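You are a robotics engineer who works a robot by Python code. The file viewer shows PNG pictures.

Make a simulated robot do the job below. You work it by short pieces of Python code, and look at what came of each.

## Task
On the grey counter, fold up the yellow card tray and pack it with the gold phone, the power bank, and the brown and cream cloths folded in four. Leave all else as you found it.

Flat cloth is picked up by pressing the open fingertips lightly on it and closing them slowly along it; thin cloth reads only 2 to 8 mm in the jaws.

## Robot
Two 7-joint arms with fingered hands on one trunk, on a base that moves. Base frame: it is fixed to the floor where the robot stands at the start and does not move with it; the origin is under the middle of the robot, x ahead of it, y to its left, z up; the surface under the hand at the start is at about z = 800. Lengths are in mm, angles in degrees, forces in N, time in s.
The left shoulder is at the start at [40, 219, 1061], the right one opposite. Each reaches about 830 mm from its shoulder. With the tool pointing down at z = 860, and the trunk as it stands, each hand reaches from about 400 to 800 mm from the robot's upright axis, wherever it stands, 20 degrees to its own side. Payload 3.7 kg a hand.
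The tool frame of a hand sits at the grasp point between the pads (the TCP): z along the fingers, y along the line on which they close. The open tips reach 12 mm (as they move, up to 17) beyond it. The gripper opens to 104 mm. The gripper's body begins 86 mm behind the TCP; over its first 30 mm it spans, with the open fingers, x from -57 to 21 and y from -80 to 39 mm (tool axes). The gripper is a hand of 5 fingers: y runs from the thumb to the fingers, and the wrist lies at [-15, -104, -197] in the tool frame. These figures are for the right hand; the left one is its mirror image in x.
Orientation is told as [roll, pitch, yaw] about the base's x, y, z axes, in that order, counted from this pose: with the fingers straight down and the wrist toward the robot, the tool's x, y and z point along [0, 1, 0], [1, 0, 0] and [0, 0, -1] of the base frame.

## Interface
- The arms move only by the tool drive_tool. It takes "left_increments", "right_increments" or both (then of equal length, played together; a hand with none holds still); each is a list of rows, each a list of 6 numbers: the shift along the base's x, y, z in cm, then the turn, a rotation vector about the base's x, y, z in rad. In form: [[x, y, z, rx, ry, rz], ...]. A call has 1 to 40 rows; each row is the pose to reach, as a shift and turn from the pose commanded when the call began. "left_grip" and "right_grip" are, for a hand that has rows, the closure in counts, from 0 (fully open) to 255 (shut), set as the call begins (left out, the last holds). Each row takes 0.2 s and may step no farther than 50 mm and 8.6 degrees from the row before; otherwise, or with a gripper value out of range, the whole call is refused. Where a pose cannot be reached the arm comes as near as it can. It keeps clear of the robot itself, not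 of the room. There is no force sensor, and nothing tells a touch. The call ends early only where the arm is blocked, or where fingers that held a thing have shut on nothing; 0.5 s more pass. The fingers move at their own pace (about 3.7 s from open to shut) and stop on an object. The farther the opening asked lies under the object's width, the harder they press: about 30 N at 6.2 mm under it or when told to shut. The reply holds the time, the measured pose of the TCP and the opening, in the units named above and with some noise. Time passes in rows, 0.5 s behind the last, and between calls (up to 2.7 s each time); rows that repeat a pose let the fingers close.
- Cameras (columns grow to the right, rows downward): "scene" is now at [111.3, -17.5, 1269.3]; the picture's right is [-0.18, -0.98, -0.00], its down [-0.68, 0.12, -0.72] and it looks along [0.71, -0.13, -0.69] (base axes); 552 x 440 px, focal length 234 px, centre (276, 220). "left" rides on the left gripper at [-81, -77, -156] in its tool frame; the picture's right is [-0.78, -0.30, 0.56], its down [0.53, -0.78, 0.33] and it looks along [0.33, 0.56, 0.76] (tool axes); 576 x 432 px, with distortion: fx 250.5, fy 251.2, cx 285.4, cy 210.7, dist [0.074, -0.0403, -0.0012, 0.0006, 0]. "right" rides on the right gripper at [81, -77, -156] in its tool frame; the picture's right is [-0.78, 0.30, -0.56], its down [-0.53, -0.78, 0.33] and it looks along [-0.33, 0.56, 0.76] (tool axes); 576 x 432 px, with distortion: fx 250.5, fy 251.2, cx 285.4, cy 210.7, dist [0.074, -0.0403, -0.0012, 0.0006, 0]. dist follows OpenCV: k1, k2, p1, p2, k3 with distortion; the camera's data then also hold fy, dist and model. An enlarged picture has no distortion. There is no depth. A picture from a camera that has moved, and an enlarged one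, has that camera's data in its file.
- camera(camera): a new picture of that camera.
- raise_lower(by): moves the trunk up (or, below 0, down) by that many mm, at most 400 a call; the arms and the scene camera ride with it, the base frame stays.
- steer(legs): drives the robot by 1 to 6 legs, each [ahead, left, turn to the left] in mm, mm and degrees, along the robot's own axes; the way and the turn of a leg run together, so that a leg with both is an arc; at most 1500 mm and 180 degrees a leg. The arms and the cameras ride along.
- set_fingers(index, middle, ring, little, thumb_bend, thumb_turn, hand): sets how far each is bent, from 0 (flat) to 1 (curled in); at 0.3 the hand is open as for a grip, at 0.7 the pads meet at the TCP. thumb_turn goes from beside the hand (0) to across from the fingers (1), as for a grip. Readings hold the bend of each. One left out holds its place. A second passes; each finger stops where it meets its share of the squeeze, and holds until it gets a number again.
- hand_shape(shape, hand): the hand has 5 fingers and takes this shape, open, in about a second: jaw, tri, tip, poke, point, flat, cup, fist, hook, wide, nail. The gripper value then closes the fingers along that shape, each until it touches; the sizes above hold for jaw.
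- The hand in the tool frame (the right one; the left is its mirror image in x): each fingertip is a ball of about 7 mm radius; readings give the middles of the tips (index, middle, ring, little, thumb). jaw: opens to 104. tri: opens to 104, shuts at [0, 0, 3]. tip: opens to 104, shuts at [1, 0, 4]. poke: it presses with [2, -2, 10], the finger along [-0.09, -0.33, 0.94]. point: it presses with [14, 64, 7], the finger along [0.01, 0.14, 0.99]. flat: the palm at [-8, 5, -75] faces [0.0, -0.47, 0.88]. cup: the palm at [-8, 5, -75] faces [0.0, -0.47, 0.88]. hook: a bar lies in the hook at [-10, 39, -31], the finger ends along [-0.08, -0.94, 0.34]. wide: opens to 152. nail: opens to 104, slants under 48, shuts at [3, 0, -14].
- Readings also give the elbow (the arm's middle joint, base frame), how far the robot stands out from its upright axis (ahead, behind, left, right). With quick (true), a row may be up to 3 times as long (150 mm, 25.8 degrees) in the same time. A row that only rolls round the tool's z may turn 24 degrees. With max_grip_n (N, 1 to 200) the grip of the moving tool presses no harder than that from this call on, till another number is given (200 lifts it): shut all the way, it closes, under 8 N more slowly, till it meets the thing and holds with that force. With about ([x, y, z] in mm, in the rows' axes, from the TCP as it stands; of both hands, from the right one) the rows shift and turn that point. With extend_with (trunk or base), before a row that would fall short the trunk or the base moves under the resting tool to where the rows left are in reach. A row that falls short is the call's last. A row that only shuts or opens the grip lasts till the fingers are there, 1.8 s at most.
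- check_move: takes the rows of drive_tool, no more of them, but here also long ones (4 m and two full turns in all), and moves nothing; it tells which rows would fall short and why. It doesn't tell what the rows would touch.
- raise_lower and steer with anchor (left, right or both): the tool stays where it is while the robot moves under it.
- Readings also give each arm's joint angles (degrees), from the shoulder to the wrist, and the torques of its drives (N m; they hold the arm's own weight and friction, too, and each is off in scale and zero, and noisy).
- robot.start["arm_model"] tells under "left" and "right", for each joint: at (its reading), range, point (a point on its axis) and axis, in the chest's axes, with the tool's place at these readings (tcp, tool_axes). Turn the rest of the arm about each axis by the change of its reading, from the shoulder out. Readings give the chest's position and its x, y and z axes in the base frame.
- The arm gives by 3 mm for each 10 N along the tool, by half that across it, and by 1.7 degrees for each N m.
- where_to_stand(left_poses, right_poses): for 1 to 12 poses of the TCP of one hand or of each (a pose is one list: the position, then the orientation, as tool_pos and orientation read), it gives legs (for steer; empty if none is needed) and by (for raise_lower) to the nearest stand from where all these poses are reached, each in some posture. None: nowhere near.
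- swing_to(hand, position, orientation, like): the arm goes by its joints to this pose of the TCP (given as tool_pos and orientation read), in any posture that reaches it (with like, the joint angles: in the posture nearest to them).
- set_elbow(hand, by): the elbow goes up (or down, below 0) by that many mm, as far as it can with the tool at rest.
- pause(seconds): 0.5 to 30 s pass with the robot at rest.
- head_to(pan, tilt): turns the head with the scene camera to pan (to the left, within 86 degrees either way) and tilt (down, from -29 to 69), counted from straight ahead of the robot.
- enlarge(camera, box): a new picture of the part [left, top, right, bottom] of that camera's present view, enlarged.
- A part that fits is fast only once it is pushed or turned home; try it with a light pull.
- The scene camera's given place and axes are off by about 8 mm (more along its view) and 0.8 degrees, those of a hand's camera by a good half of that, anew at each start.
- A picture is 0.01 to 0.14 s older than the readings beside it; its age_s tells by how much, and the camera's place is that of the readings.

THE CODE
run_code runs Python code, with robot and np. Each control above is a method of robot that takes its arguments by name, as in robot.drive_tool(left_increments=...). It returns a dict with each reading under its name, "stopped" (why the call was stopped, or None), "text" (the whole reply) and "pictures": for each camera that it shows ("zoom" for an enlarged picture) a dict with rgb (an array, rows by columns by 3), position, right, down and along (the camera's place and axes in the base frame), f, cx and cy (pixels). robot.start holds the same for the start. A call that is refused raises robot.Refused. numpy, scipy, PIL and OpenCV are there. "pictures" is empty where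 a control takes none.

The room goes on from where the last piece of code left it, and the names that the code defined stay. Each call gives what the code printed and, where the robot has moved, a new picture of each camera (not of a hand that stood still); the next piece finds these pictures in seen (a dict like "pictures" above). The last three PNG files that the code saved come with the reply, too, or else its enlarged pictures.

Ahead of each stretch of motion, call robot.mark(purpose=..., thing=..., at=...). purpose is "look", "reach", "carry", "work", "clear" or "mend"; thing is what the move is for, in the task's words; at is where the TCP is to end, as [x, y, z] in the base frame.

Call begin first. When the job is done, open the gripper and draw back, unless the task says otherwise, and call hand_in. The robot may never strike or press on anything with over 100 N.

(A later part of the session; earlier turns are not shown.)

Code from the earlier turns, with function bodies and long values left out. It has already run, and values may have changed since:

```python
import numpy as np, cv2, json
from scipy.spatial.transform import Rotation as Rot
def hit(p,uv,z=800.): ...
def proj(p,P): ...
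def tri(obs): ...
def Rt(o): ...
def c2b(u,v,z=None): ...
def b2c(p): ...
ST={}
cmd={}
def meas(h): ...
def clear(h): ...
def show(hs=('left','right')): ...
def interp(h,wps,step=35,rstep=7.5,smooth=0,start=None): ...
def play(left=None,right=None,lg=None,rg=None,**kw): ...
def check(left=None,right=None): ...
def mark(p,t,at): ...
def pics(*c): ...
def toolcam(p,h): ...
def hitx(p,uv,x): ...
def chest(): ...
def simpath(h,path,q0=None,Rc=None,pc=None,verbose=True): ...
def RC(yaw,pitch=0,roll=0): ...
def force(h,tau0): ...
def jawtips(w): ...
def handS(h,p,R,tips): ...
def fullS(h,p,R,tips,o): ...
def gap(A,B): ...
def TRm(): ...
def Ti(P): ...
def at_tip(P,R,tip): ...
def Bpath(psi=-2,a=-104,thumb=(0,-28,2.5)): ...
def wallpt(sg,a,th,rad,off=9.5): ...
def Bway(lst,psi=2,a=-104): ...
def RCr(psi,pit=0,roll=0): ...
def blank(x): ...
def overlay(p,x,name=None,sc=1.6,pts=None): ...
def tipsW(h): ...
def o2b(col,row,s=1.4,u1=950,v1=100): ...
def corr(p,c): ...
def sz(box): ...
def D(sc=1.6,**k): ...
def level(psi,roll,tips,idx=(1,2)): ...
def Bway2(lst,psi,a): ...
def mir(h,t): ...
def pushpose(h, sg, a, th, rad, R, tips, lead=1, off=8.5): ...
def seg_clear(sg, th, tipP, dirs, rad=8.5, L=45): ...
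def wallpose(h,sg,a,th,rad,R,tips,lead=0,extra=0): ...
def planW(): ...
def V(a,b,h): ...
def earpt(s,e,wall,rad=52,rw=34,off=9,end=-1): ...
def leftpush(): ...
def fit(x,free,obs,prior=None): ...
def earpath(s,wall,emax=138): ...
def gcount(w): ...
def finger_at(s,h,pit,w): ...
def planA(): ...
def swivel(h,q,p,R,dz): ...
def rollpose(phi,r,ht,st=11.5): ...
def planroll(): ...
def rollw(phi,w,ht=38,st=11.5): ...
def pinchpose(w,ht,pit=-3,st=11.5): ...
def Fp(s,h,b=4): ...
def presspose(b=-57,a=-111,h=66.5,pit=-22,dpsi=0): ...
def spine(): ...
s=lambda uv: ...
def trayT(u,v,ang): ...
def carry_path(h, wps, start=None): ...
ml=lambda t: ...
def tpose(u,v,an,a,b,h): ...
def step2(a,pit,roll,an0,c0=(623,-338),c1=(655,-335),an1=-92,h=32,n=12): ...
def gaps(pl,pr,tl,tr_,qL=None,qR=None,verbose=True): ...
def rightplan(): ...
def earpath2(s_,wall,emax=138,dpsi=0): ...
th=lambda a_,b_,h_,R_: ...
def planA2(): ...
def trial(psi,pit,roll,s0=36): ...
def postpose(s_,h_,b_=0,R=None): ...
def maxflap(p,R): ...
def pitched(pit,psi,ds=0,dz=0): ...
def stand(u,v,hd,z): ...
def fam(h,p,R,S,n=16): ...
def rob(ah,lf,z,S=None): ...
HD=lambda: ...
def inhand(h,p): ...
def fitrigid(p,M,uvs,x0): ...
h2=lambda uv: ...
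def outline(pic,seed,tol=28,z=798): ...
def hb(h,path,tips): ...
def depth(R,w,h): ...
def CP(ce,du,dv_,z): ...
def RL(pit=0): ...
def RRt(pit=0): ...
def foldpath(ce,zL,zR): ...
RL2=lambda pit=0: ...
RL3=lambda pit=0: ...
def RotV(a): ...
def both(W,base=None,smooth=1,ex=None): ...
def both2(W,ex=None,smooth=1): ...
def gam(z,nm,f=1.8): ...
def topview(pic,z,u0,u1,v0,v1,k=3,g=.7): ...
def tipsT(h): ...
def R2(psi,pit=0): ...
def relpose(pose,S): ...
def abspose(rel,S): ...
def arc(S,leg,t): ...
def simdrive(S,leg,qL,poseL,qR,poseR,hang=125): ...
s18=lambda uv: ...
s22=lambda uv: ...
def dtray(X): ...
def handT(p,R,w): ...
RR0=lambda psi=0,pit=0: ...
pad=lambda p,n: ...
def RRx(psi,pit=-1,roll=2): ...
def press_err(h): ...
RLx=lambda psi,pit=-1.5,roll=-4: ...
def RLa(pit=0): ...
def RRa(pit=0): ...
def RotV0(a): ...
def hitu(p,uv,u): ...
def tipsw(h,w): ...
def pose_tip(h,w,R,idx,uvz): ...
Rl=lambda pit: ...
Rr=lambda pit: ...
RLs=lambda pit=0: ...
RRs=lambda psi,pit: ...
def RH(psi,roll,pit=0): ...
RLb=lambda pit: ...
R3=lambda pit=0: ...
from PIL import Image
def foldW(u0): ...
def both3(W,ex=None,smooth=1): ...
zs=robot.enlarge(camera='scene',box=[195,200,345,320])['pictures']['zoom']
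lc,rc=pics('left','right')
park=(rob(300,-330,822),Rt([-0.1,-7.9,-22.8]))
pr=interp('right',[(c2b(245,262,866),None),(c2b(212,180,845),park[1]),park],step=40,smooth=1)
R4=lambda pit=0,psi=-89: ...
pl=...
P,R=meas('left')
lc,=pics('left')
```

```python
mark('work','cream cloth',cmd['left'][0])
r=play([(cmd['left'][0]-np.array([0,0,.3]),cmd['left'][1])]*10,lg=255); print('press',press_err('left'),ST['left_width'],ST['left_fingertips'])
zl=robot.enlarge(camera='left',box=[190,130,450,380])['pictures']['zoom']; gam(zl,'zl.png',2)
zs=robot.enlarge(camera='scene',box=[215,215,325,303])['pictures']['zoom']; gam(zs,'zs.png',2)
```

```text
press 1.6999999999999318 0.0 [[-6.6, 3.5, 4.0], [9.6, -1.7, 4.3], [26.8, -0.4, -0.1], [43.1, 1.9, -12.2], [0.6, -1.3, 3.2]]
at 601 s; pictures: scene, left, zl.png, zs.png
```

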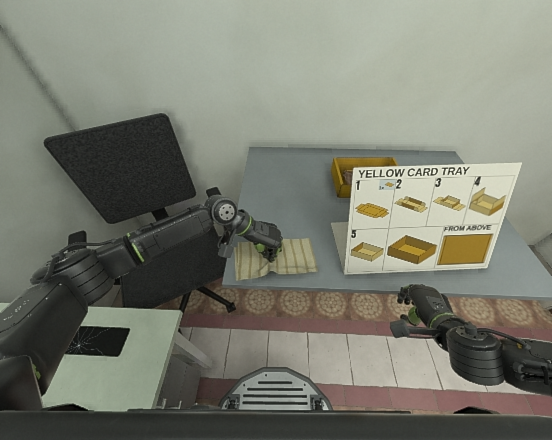

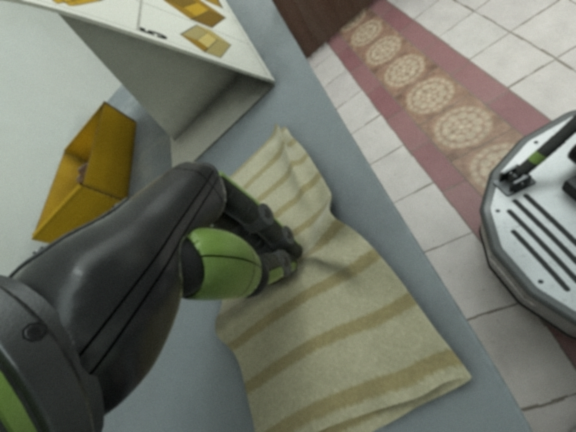

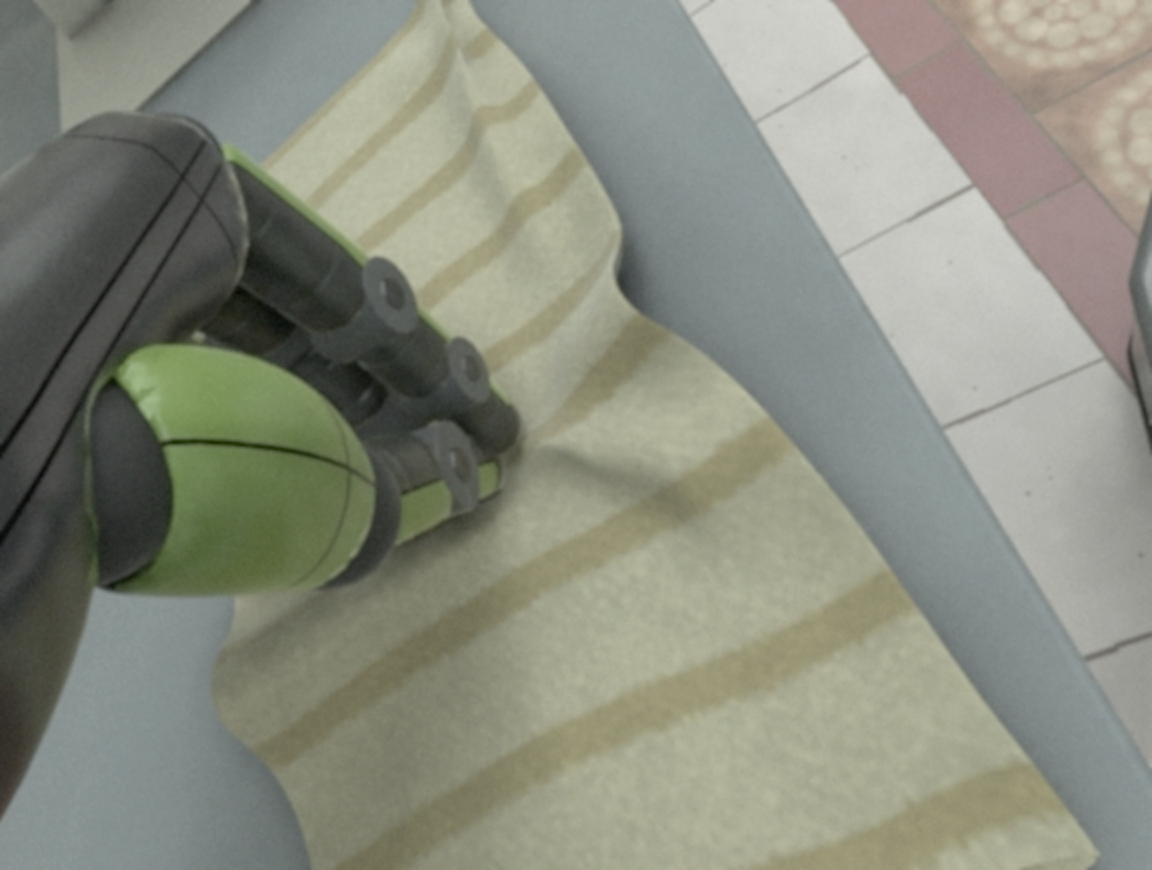

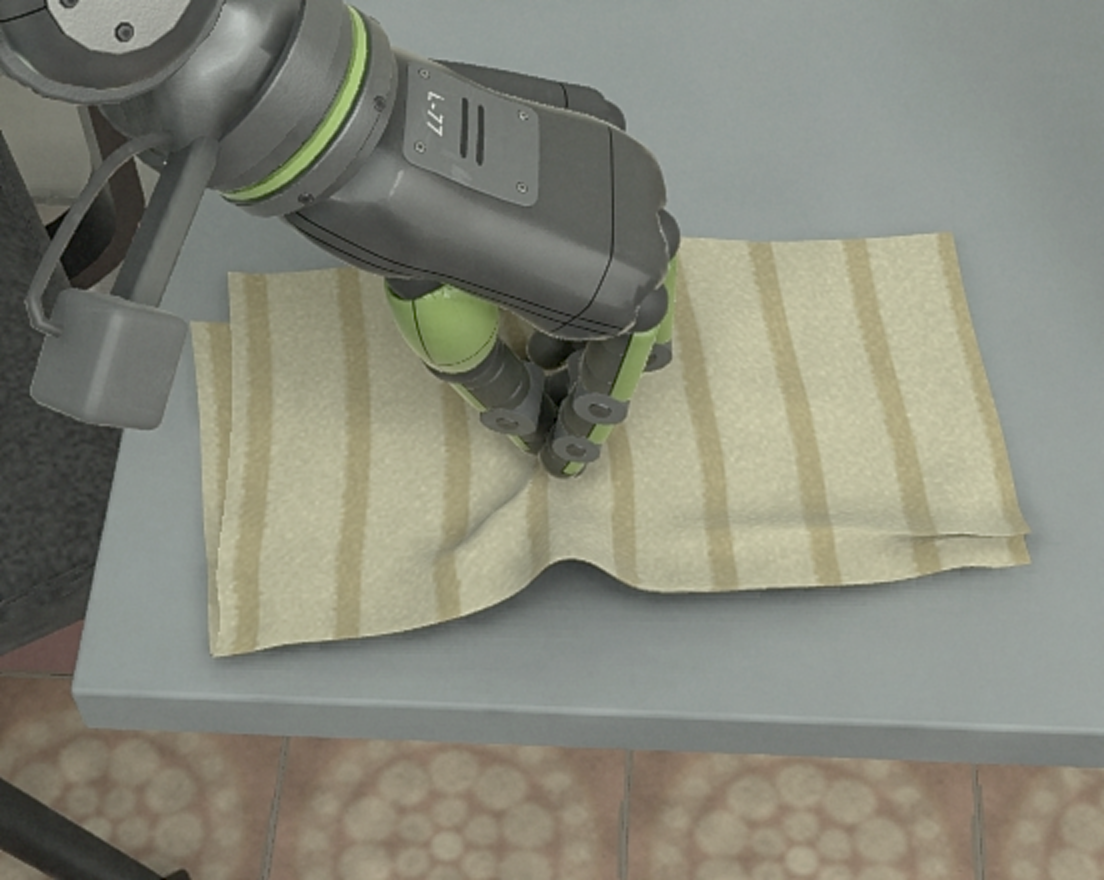

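```python
mark('mend','cream cloth',c2b(341,402,828))
p=interp('left',[(c2b(341,404,828),None,3)])
r=play(p)
lc,=pics('left'); gam(lc,'lc.png',2)
Image.fromarray(topview(lc,803,240,460,240,560,k=3)).save('tl.png')
zs=robot.enlarge(camera='scene',box=[215,215,325,303])['pictures']['zoom']
Image.fromarray(topview(zs,802,240,460,240,560,k=3)).save('tv.png')
```

```text
at 604 s; pictures: scene, left, lc.png, tl.png, tv.png
```

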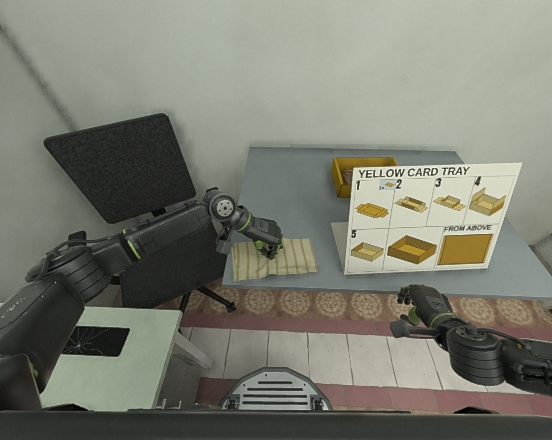

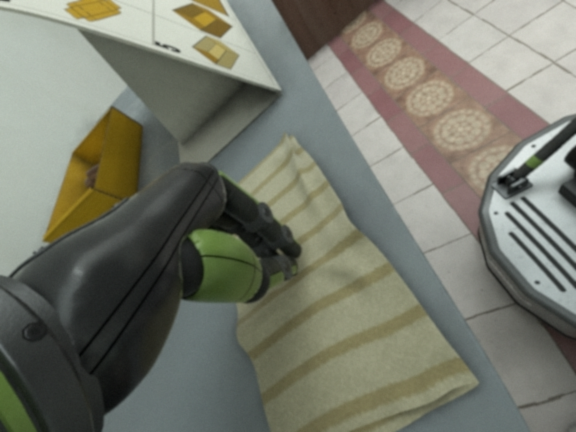

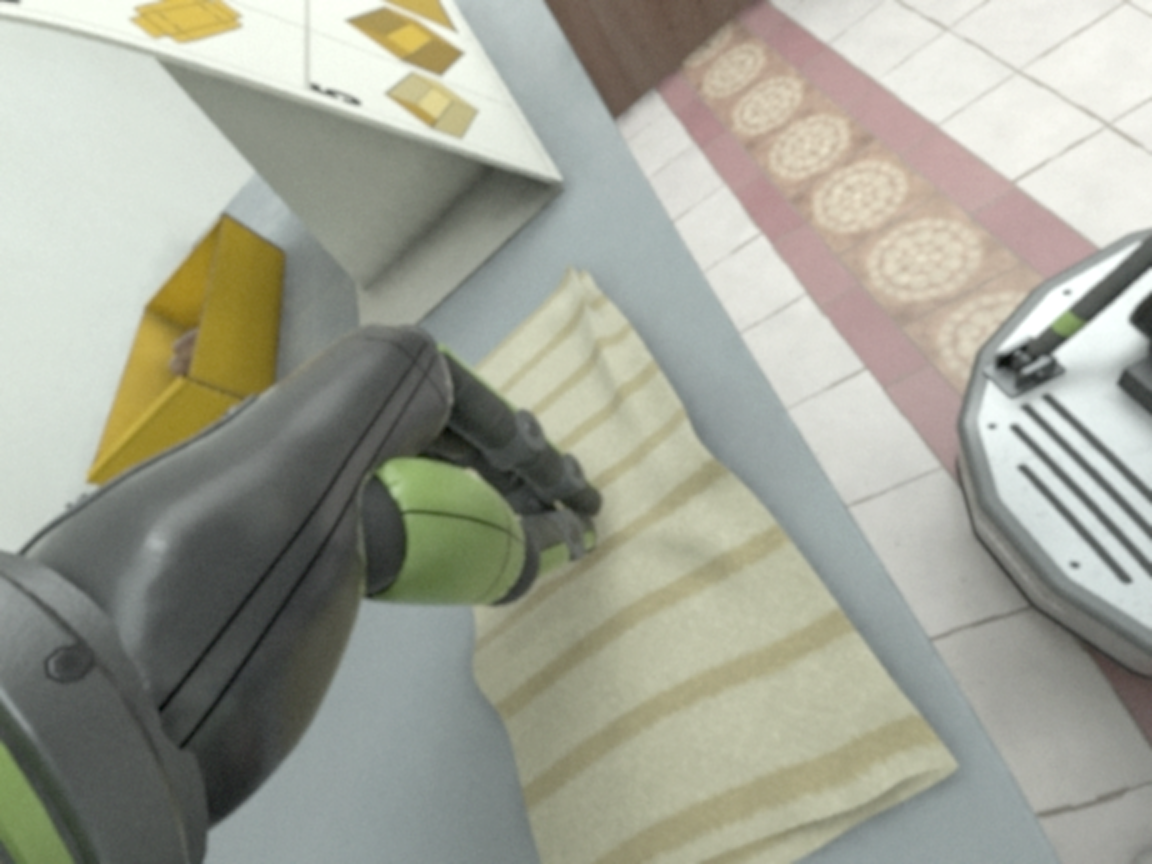

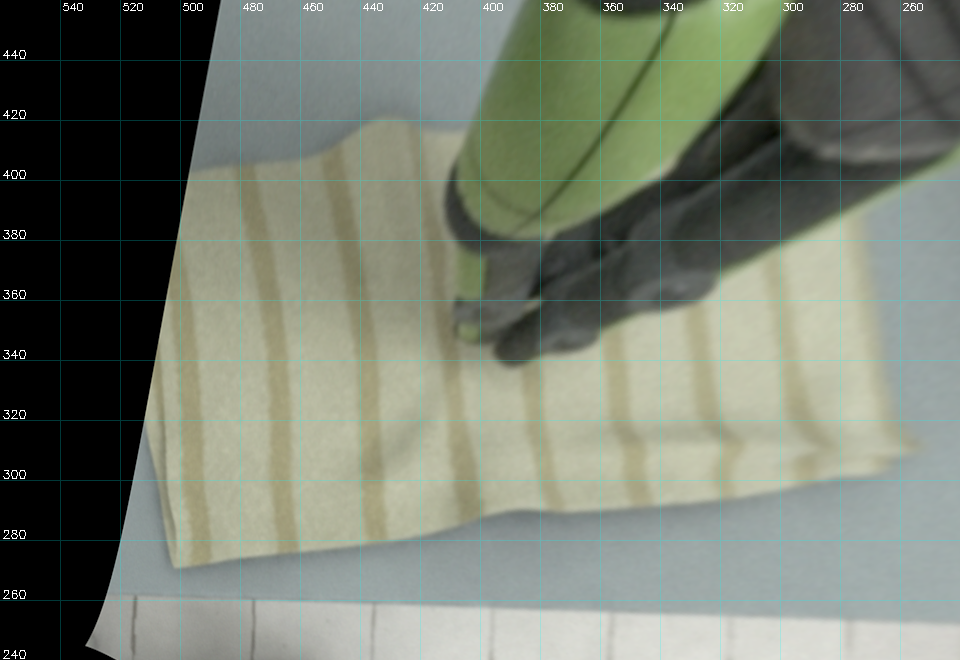

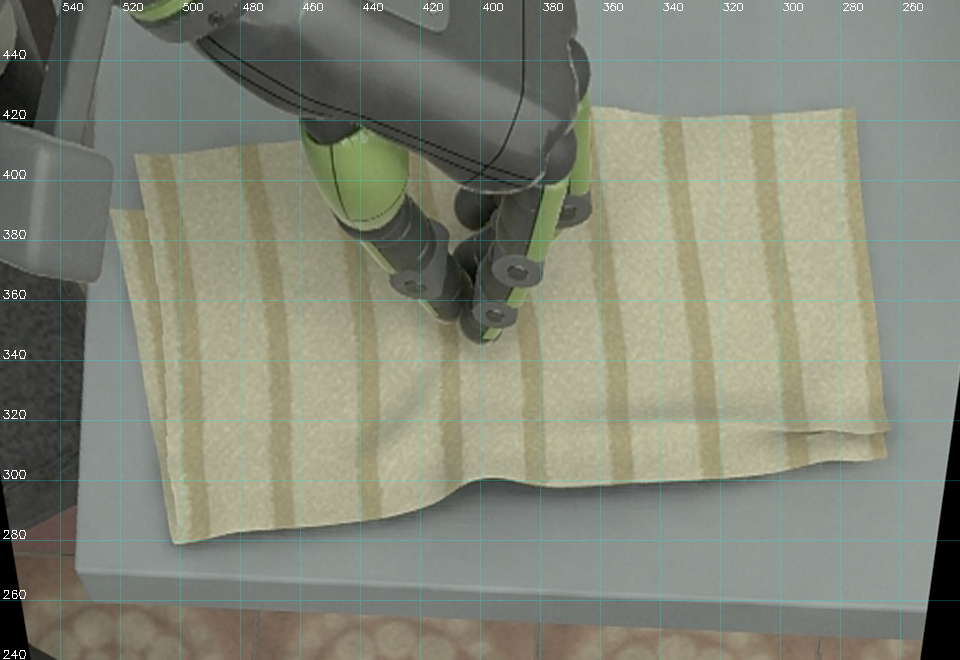

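```python
R4=lambda pit=0,psi=-84.5: Rot.from_rotvec(c2b(-np.sin(np.radians(psi)),np.cos(np.radians(psi)),0)*np.radians(pit)).as_matrix()@RCr(psi,-1.1,-1)
mark('mend','cream cloth',c2b(350,388,809))
p=interp('left',[(c2b(350,388,828),R4(),9),(c2b(350,388,816),None,2),(c2b(350,388,808.8),None,2)])
r=play(p,lg=gcount(46)); print('press',press_err('left'),ST['left_width'],ST['left_orientation'],ST['left_fingertips'])
P,R=meas('left'); print([b2c(P+R@np.array(t)).round(1).tolist() for t in ST['left_fingertips']], Rot.from_matrix(R@cmd['left'][1].T).as_rotvec(degrees=True))
lc0,=pics('left')
if ST['left_width']>43 and 2<press_err('left')<6:
    r=play([cmd['left']]*3,lg=gcount(28)); print('press',press_err('left'),ST['left_width'])
lc,=pics('left'); gam(lc,'lc.png',2)
Image.fromarray(topview(lc0,803,240,460,240,560,k=3)).save('tl0.png')
Image.fromarray(topview(lc,803,240,460,240,560,k=3)).save('tl.png')
```

```text
press 3.5 45.5 [-0.9, -1.1, -95.1] [[-5.7, 30.2, 4.3], [10.7, 30.6, 4.3], [27.3, 30.8, -0.3], [42.9, 32.2, -12.1], [0.3, -31.2, 2.7]]
[[347.6, 356.7, 808.7], [363.9, 357.8, 808.4], [380.6, 359.3, 812.8], [396.4, 359.6, 824.3], [347.8, 418.4, 809.0]] [-0.  -0.1 -0.1]
press 2.300000000000068 18.0
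at 609 s; pictures: scene, left, lc.png, tl0.png, tl.png
```

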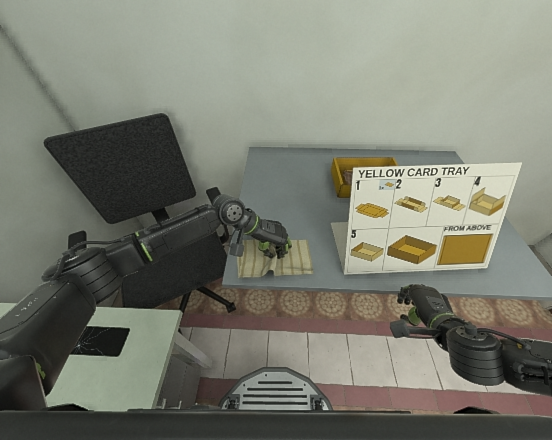

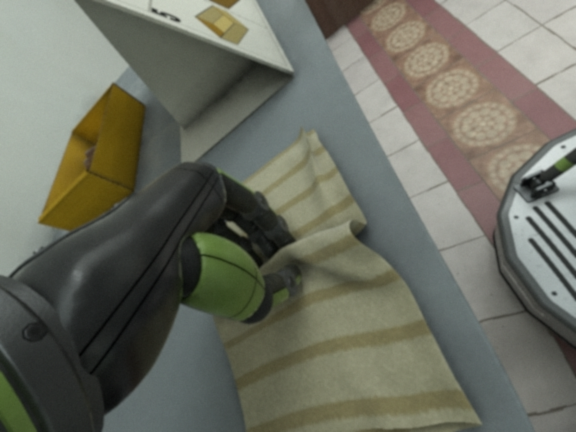

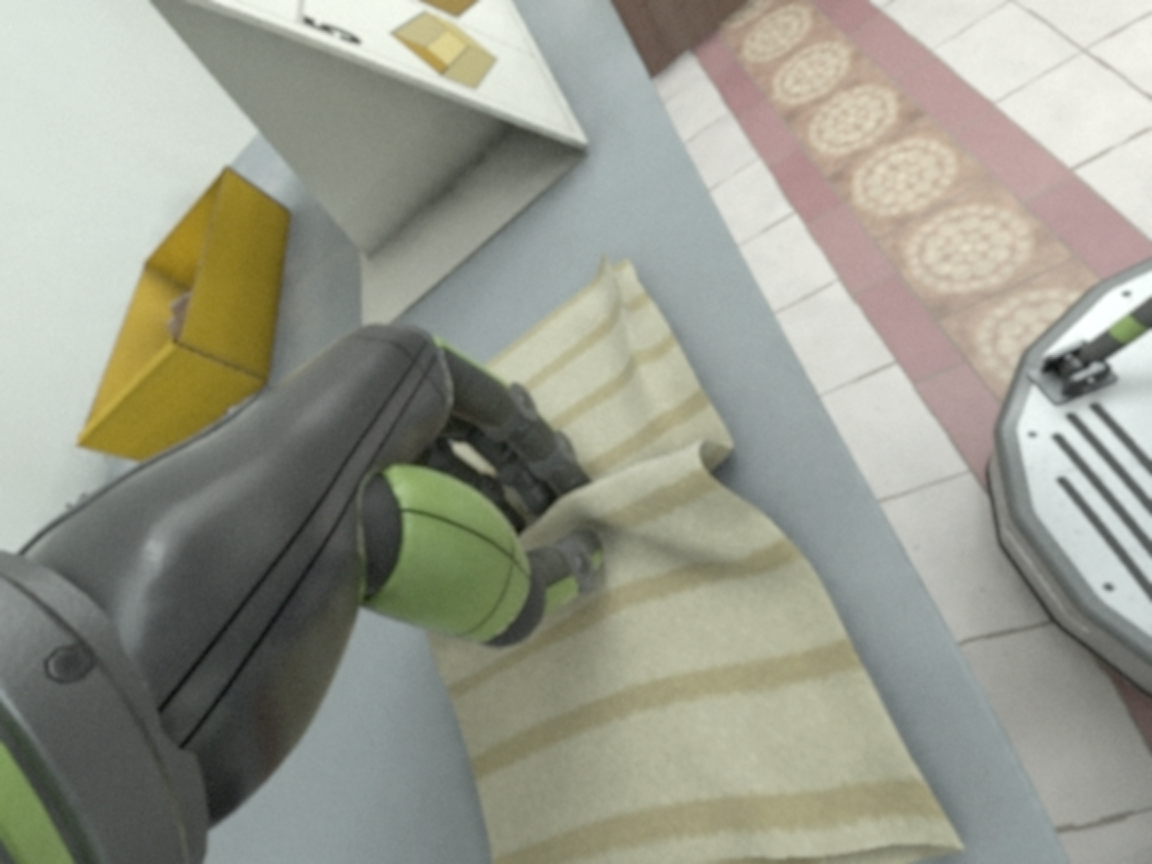

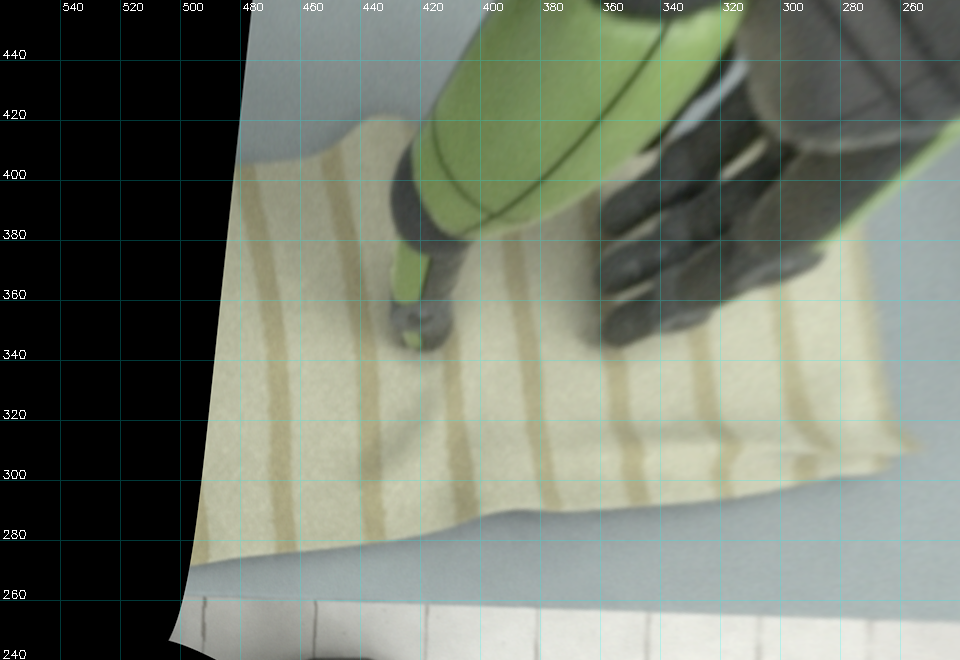

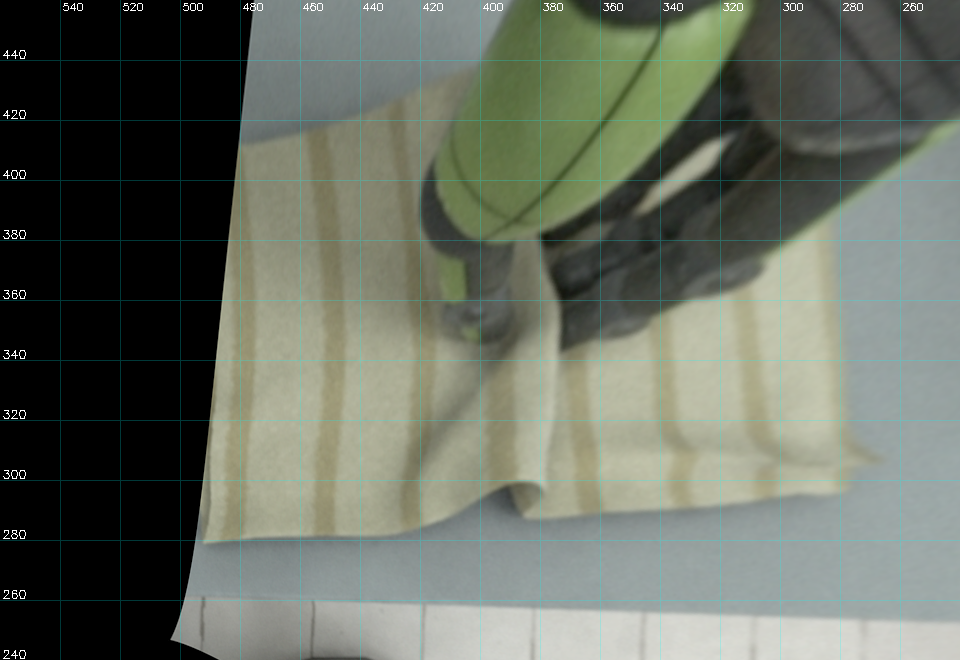

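```python
r=play([cmd['left']]*4,lg=255); ft=np.array(ST['left_fingertips']); print('press',press_err('left'),ST['left_width'],ft.tolist())
held=(ft[0,1]-ft[4,1])>9.5
print(held)
if held:
    tgt=c2b(385,400,965); mark('work','cream cloth',tgt)
    p=interp('left',[(c2b(350,388,830),R4(),3),(c2b(352,388,915),R4(),5),(tgt,R4(4),4)],smooth=1)
    r=play(p); show(('left',))
zs=robot.enlarge(camera='scene',box=[225,185,315,275])['pictures']['zoom']; gam(zs,'zs.png',2)
zl=robot.enlarge(camera='left',box=[225,200,435,400])['pictures']['zoom']; gam(zl,'zl.png',2)
```

```text
press 2.6000000000000227 4.8 [[-6.0, 7.1, 4.3], [11.0, 7.1, 2.9], [27.1, 3.7, -0.3], [42.2, 6.2, -12.6], [-1.0, -7.3, 0.5]]
True
t 613.4 stopped None base [-42.9, 403.5, -10.6] chest z 1211.1
left pos [451.8 323.1 964.4] c [385.4 400.  964.4] ori [-1.3, 2.9, -95.1] err [ 0.4 -0.  -0.6] w 2.5 jaw
    q [69.9, 24.2, -67.1, 83.1, 88.3, -72.5, -31.7] elbow c [ 206.4  718.5 1117. ] clear board 175 wall 456
at 614 s; pictures: scene, left, zs.png, zl.png
```

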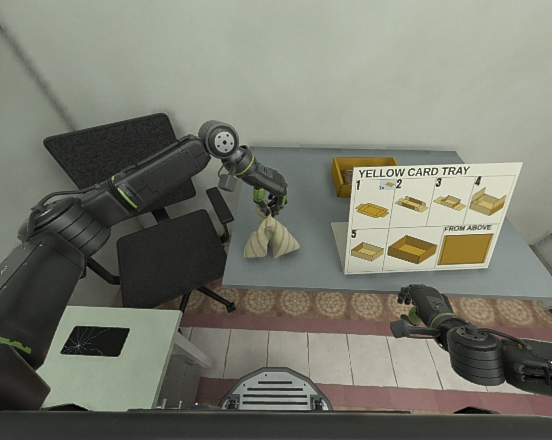

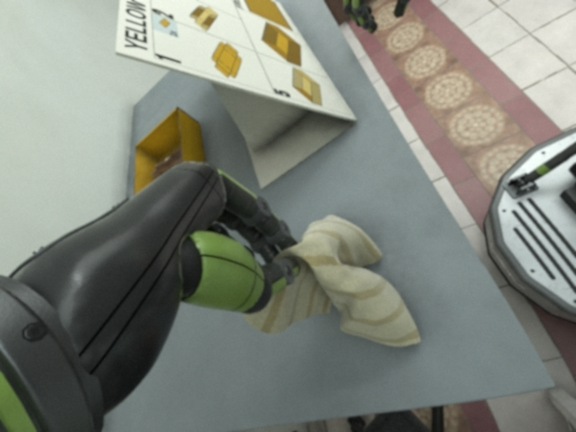

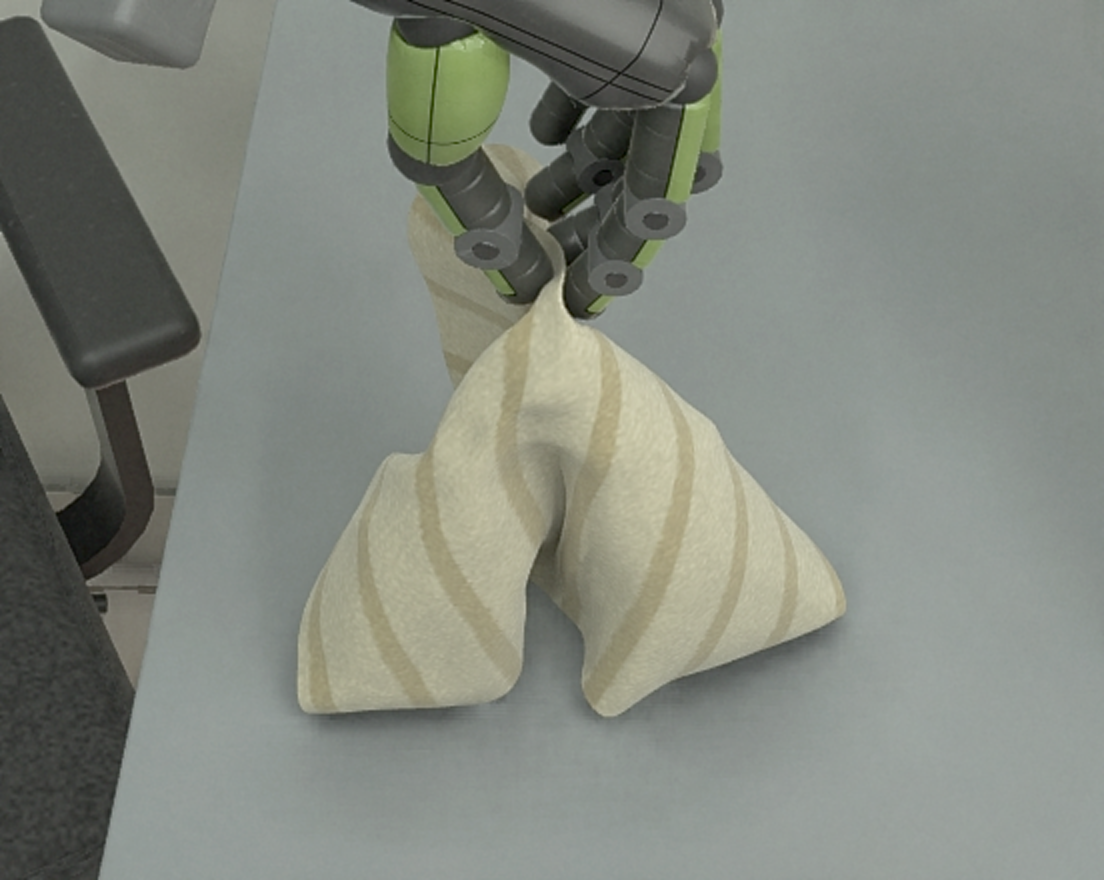

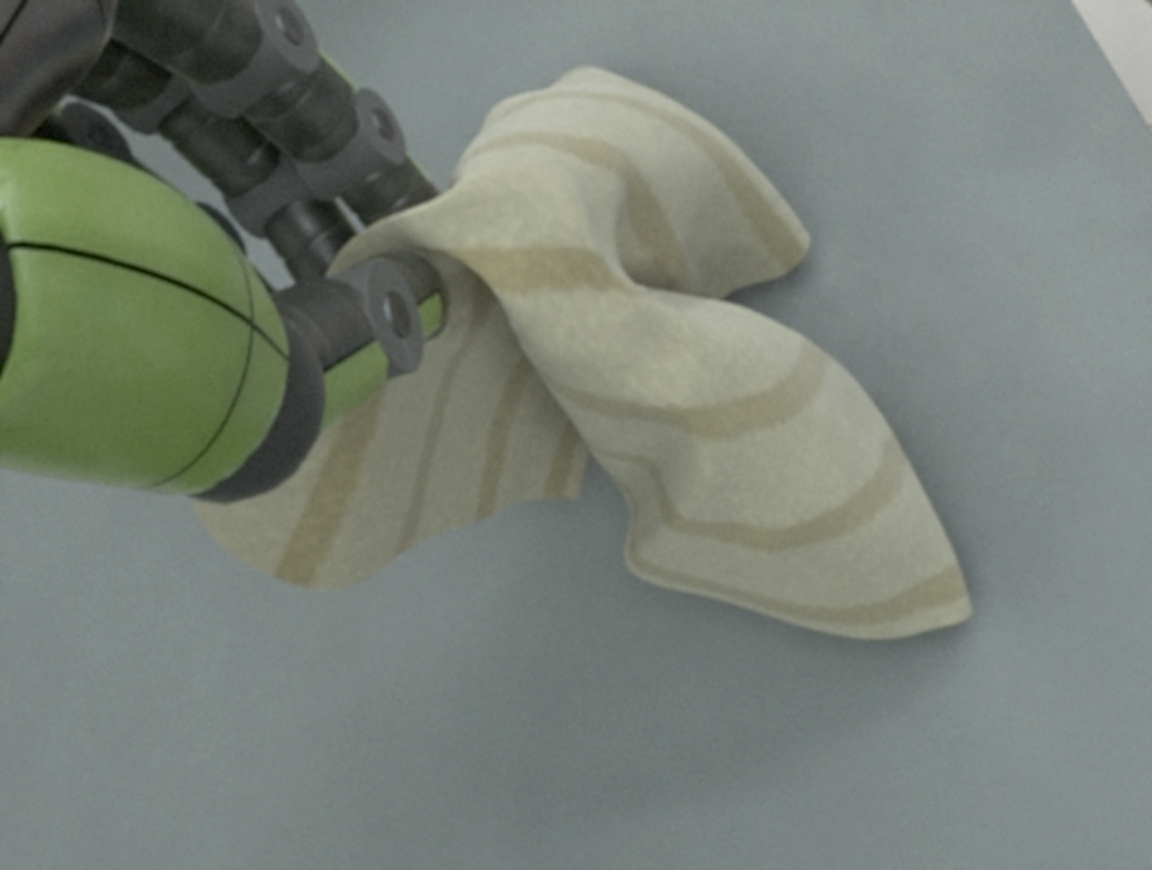

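```python
prs={'left corner':((302,708),(970,615)),'right corner':((845,605),(585,68)),'right inner':((605,714),(808,245)),'left inner':((510,692),(870,395)),'left back':((388,456),(628,560)),'cleft':((560,480),(635,285)),'far top':((412,205),(305,587))}
for k,(a,b) in prs.items():
    X,res=tri([(zs,np.array(a)/2),(zl,np.array(b)/2)]); print(k,b2c(X).round(),(b2c(X)-b2c(meas('left')[0])).round(),res)
rc,=pics('right'); print(proj(rc,[meas('left')[0],meas('left')[0]-[0,0,150]]))
```

```text
left corner [342. 478. 822.] [ -43.   78. -143.] [1.3 1.3]
right corner [380. 314. 816.] [  -6.  -86. -148.] [1.8 1.8]
right inner [341. 388. 818.] [ -44.  -12. -147.] [2.1 2.1]
left inner [344. 422. 823.] [ -41.   22. -142.] [8. 8.]
left back [394. 450. 877.] [  9.  50. -88.] [0.4 0.4]
cleft [366. 401. 899.] [-19.   1. -65.] [2.8 2.8]
far top [430. 441. 944.] [ 45.  41. -21.] [1.4 1.4]
[[-10000. -10000.]
 [-10000. -10000.]]
at 614 s; pictures: none, as the robot has not moved
```

```python
print(ST['left_fingertips'],ST['left_width'])
P,R=meas('left'); TT=[P+R@np.array(t) for t in ST['left_fingertips']]
print('scene proj of tips',(proj(zs,TT)*2).round().tolist()); print('left proj of tips',(proj(zl,TT)*2).round().tolist())
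for k,b in {'left corner':(970,615),'right inner':(808,245),'right corner':(585,68),'left back':(628,560),'free corner':(580,495)}.items():
    print(k)
    for z in (800,815,830,850,880):
        X=hit(zl,np.array(b)/2,z)[0]; print('   ',z,b2c(X).round(),'d',round(np.linalg.norm(X-P)),(proj(zs,[X+c2b(8,0,0)*(965-z)/165])*2).round())
```

```text
[[-5.5, 8.2, 3.1], [11.3, 6.9, 3.3], [27.6, 2.0, -0.2], [42.1, 2.9, -12.0], [-0.1, -6.1, 1.4]] 2.5
scene proj of tips [[584.0, 301.0], [573.0, 256.0], [550.0, 203.0], [550.0, 134.0], [528.0, 284.0]]
left proj of tips [[406.0, 205.0], [334.0, 258.0], [260.0, 322.0], [154.0, 346.0], [401.0, 293.0]]
left corner
    800 [345. 480. 800.] d 187 [[300. 716.]]
    815 [343. 479. 815.] d 174 [[296. 698.]]
    830 [341. 478. 830.] d 162 [[293. 679.]]
    850 [338. 477. 850.] d 146 [[289. 653.]]
    880 [334. 476. 880.] d 124 [[281. 612.]]
right inner
    800 [343. 386. 800.] d 170 [[606. 721.]]
    815 [341. 390. 815.] d 156 [[594. 703.]]
    830 [339. 393. 830.] d 142 [[582. 684.]]
    850 [336. 398. 850.] d 125 [[566. 658.]]
    880 [332. 405. 880.] d 100 [[539. 616.]]
right corner
    800 [383. 307. 800.] d 189 [[854. 609.]]
    815 [379. 314. 815.] d 172 [[837. 595.]]
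    830 [375. 322. 830.] d 156 [[818. 580.]]
    850 [370. 331. 850.] d 134 [[792. 559.]]
    880 [363. 345. 880.] d 103 [[750. 525.]]
left back
    800 [423. 447. 800.] d 175 [[420. 509.]]
    815 [417. 448. 815.] d 160 [[414. 498.]]
    830 [411. 448. 830.] d 145 [[408. 486.]]
    850 [404. 449. 850.] d 126 [[399. 470.]]
    880 [393. 451. 880.] d 99 [[384. 442.]]
free corner
    800 [430. 427. 800.] d 173 [[481. 490.]]
    815 [424. 429. 815.] d 157 [[473. 480.]]
    830 [418. 431. 830.] d 142 [[465. 468.]]
    850 [410. 433. 850.] d 122 [[454. 452.]]
    880 [398. 436. 880.] d 93 [[436. 427.]]
at 614 s; pictures: none, as the robot has not moved
```

```python
mark('mend','cream cloth',c2b(358,392,825))
p=interp('left',[(c2b(372,396,935),R4(2),3),(c2b(360,394,885),R4(),5)],smooth=1)
r=play(p); show(('left',))
zs=robot.enlarge(camera='scene',box=[220,200,330,288])['pictures']['zoom']; gam(zs,'zs.png',2)
zl=robot.enlarge(camera='left',box=[205,130,505,432])['pictures']['zoom']; gam(zl,'zl.png',2)
```

```text
t 616.0 stopped None base [-42.9, 403.5, -10.6] chest z 1211.5
left pos [426.2 322.2 884.8] c [360.3 394.5 884.8] ori [-0.9, -1.0, -95.2] err [ 0.4  0.4 -0.2] w 2.5 jaw
    q [59.8, 26.8, -69.5, 86.5, 84.5, -61.7, -35.0] elbow c [ 180.5  732.1 1072.1] clear board 175 wall 484
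at 616 s; pictures: scene, left, zs.png, zl.png
```

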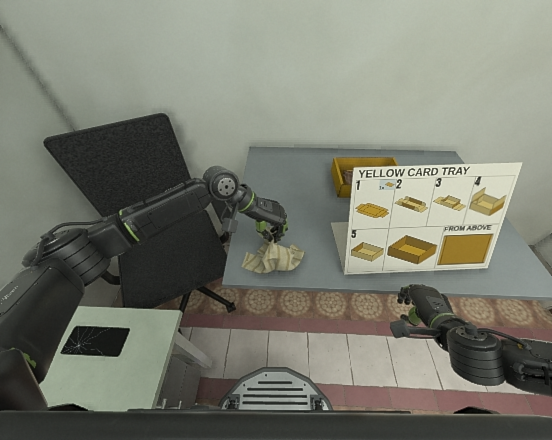

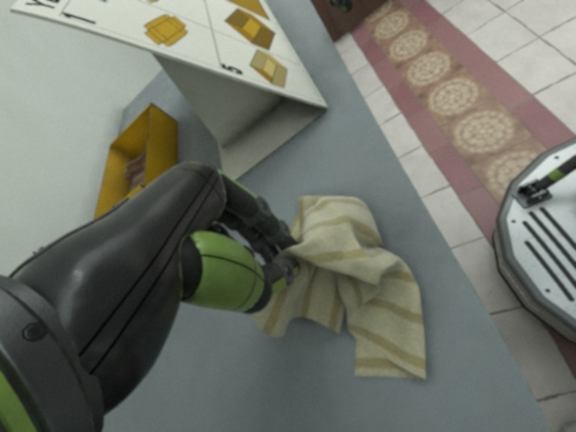

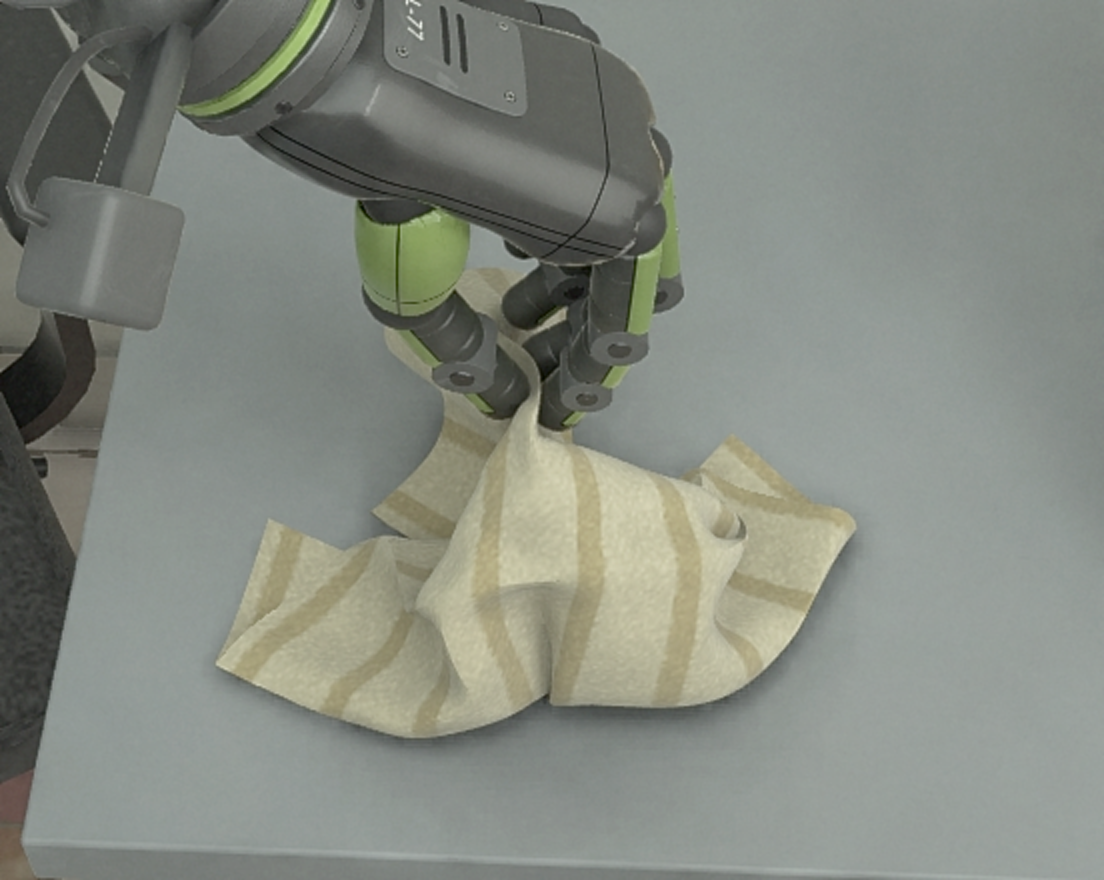

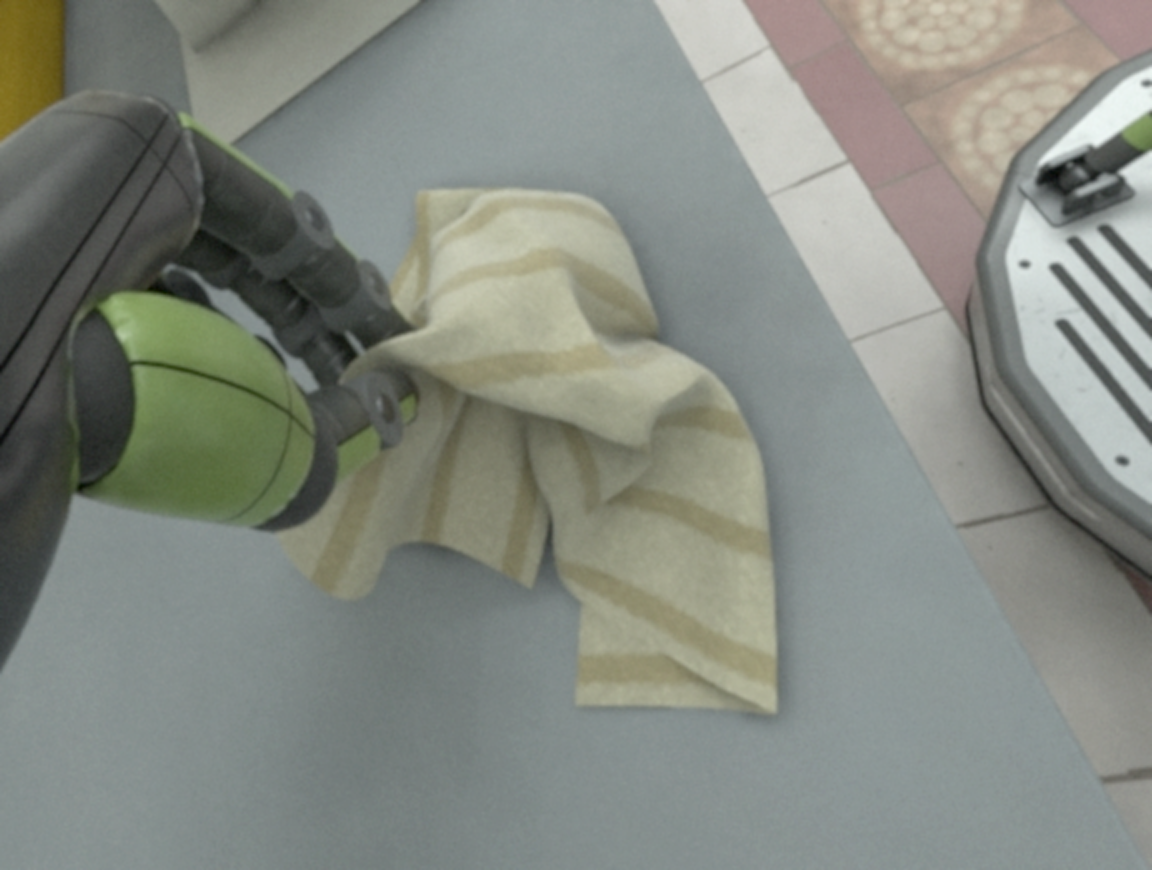

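```python
for k,b in {'N left':(577,705),'fold left':(777,713),'N right':(418,190),'F left':(532,588),'N left inner':(583,600)}.items():
    print(k,b2c(hit(zl,np.array(b)/2,801)[0]).round())
for k,a in {'N left':(268,520),'fold left':(217,663),'N right':(731,435),'fold right':(855,522),'F left':(373,512),'front':(420,738)}.items():
    print(k,(b2c(hit(zs,np.array(a)/2,800)[0])-[8,0,0]).round())
Image.fromarray(topview(zs,801,260,480,260,540,k=3.4)).save('tv.png')
```

```text
N left [367. 476. 801.]
fold left [316. 487. 801.]
N right [367. 288. 801.]
F left [370. 444. 801.]
N left inner [356. 451. 801.]
N left [367. 475. 800.]
fold left [318. 486. 800.]
N right [397. 332. 800.]
fold right [365. 295. 800.]
F left [370. 443. 800.]
front [294. 426. 800.]
at 616 s; pictures: tv.png
```

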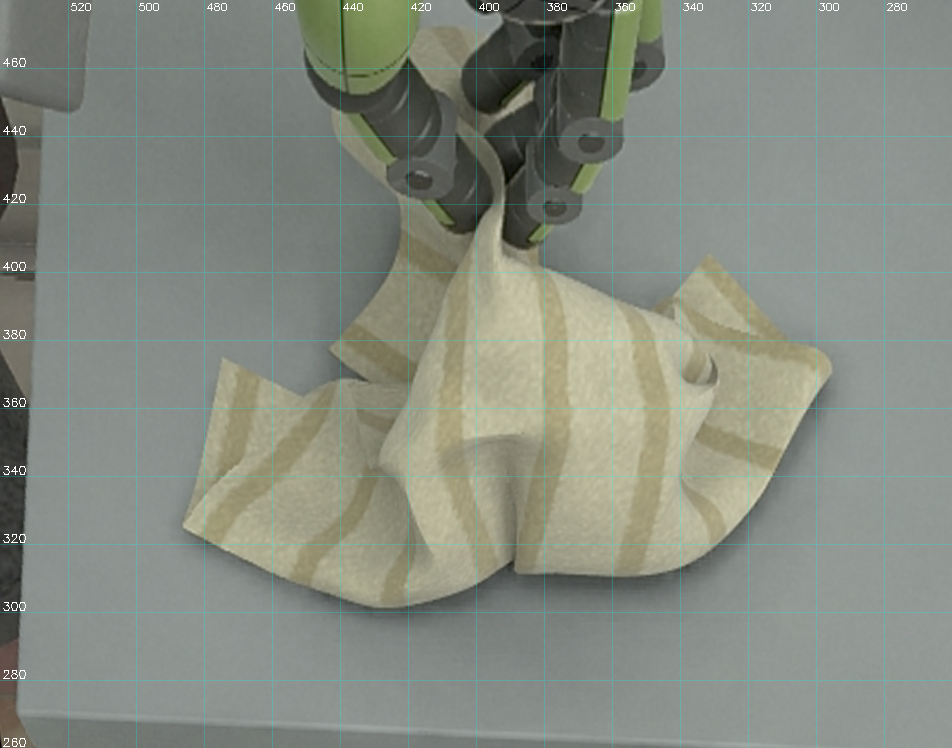

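```python
p=interp('left',[(c2b(385,396,950),R4(),3),(c2b(455,398,1045),R4(),6)],smooth=1)
check(left=p); o=simpath('left',p)
mark('mend','cream cloth',p[-1][0])
r=play(p); show(('left',))
zs=robot.enlarge(camera='scene',box=[210,140,340,250])['pictures']['zoom']; gam(zs,'zs.png',2)
zl=robot.enlarge(camera='left',box=[215,190,435,390])['pictures']['zoom']; gam(zl,'zl.png',2)
```

```text
left every row is in reach
left fingertips at the last pose, as now bent (base frame): [[514.0, 301.0, 1041.0], [531.0, 302.0, 1042.0], [547.0, 304.0, 1044.0], [562.0, 302.0, 1056.0], [520.0, 315.0, 1044.0]]
left end q [ 80.   15.7 -62.7  60.2  95.8 -78.7 -43.6] elbow c [ 232.1  673.6 1167.2] min board 174 wall 387 err 0.0
t 618.3 stopped None base [-42.9, 403.5, -10.6] chest z 1212.0
left pos [ 520.2  308.2 1044.8] c [ 455.3  397.8 1044.8] ori [-1.0, -1.0, -95.2] err [ 0.3 -0.2 -0.2] w 2.5 jaw
    q [79.7, 16.1, -62.2, 61.1, 95.5, -79.0, -43.3] elbow c [ 231.5  676.4 1165.9] clear board 188 wall 388
at 619 s; pictures: scene, left, zs.png, zl.png
```

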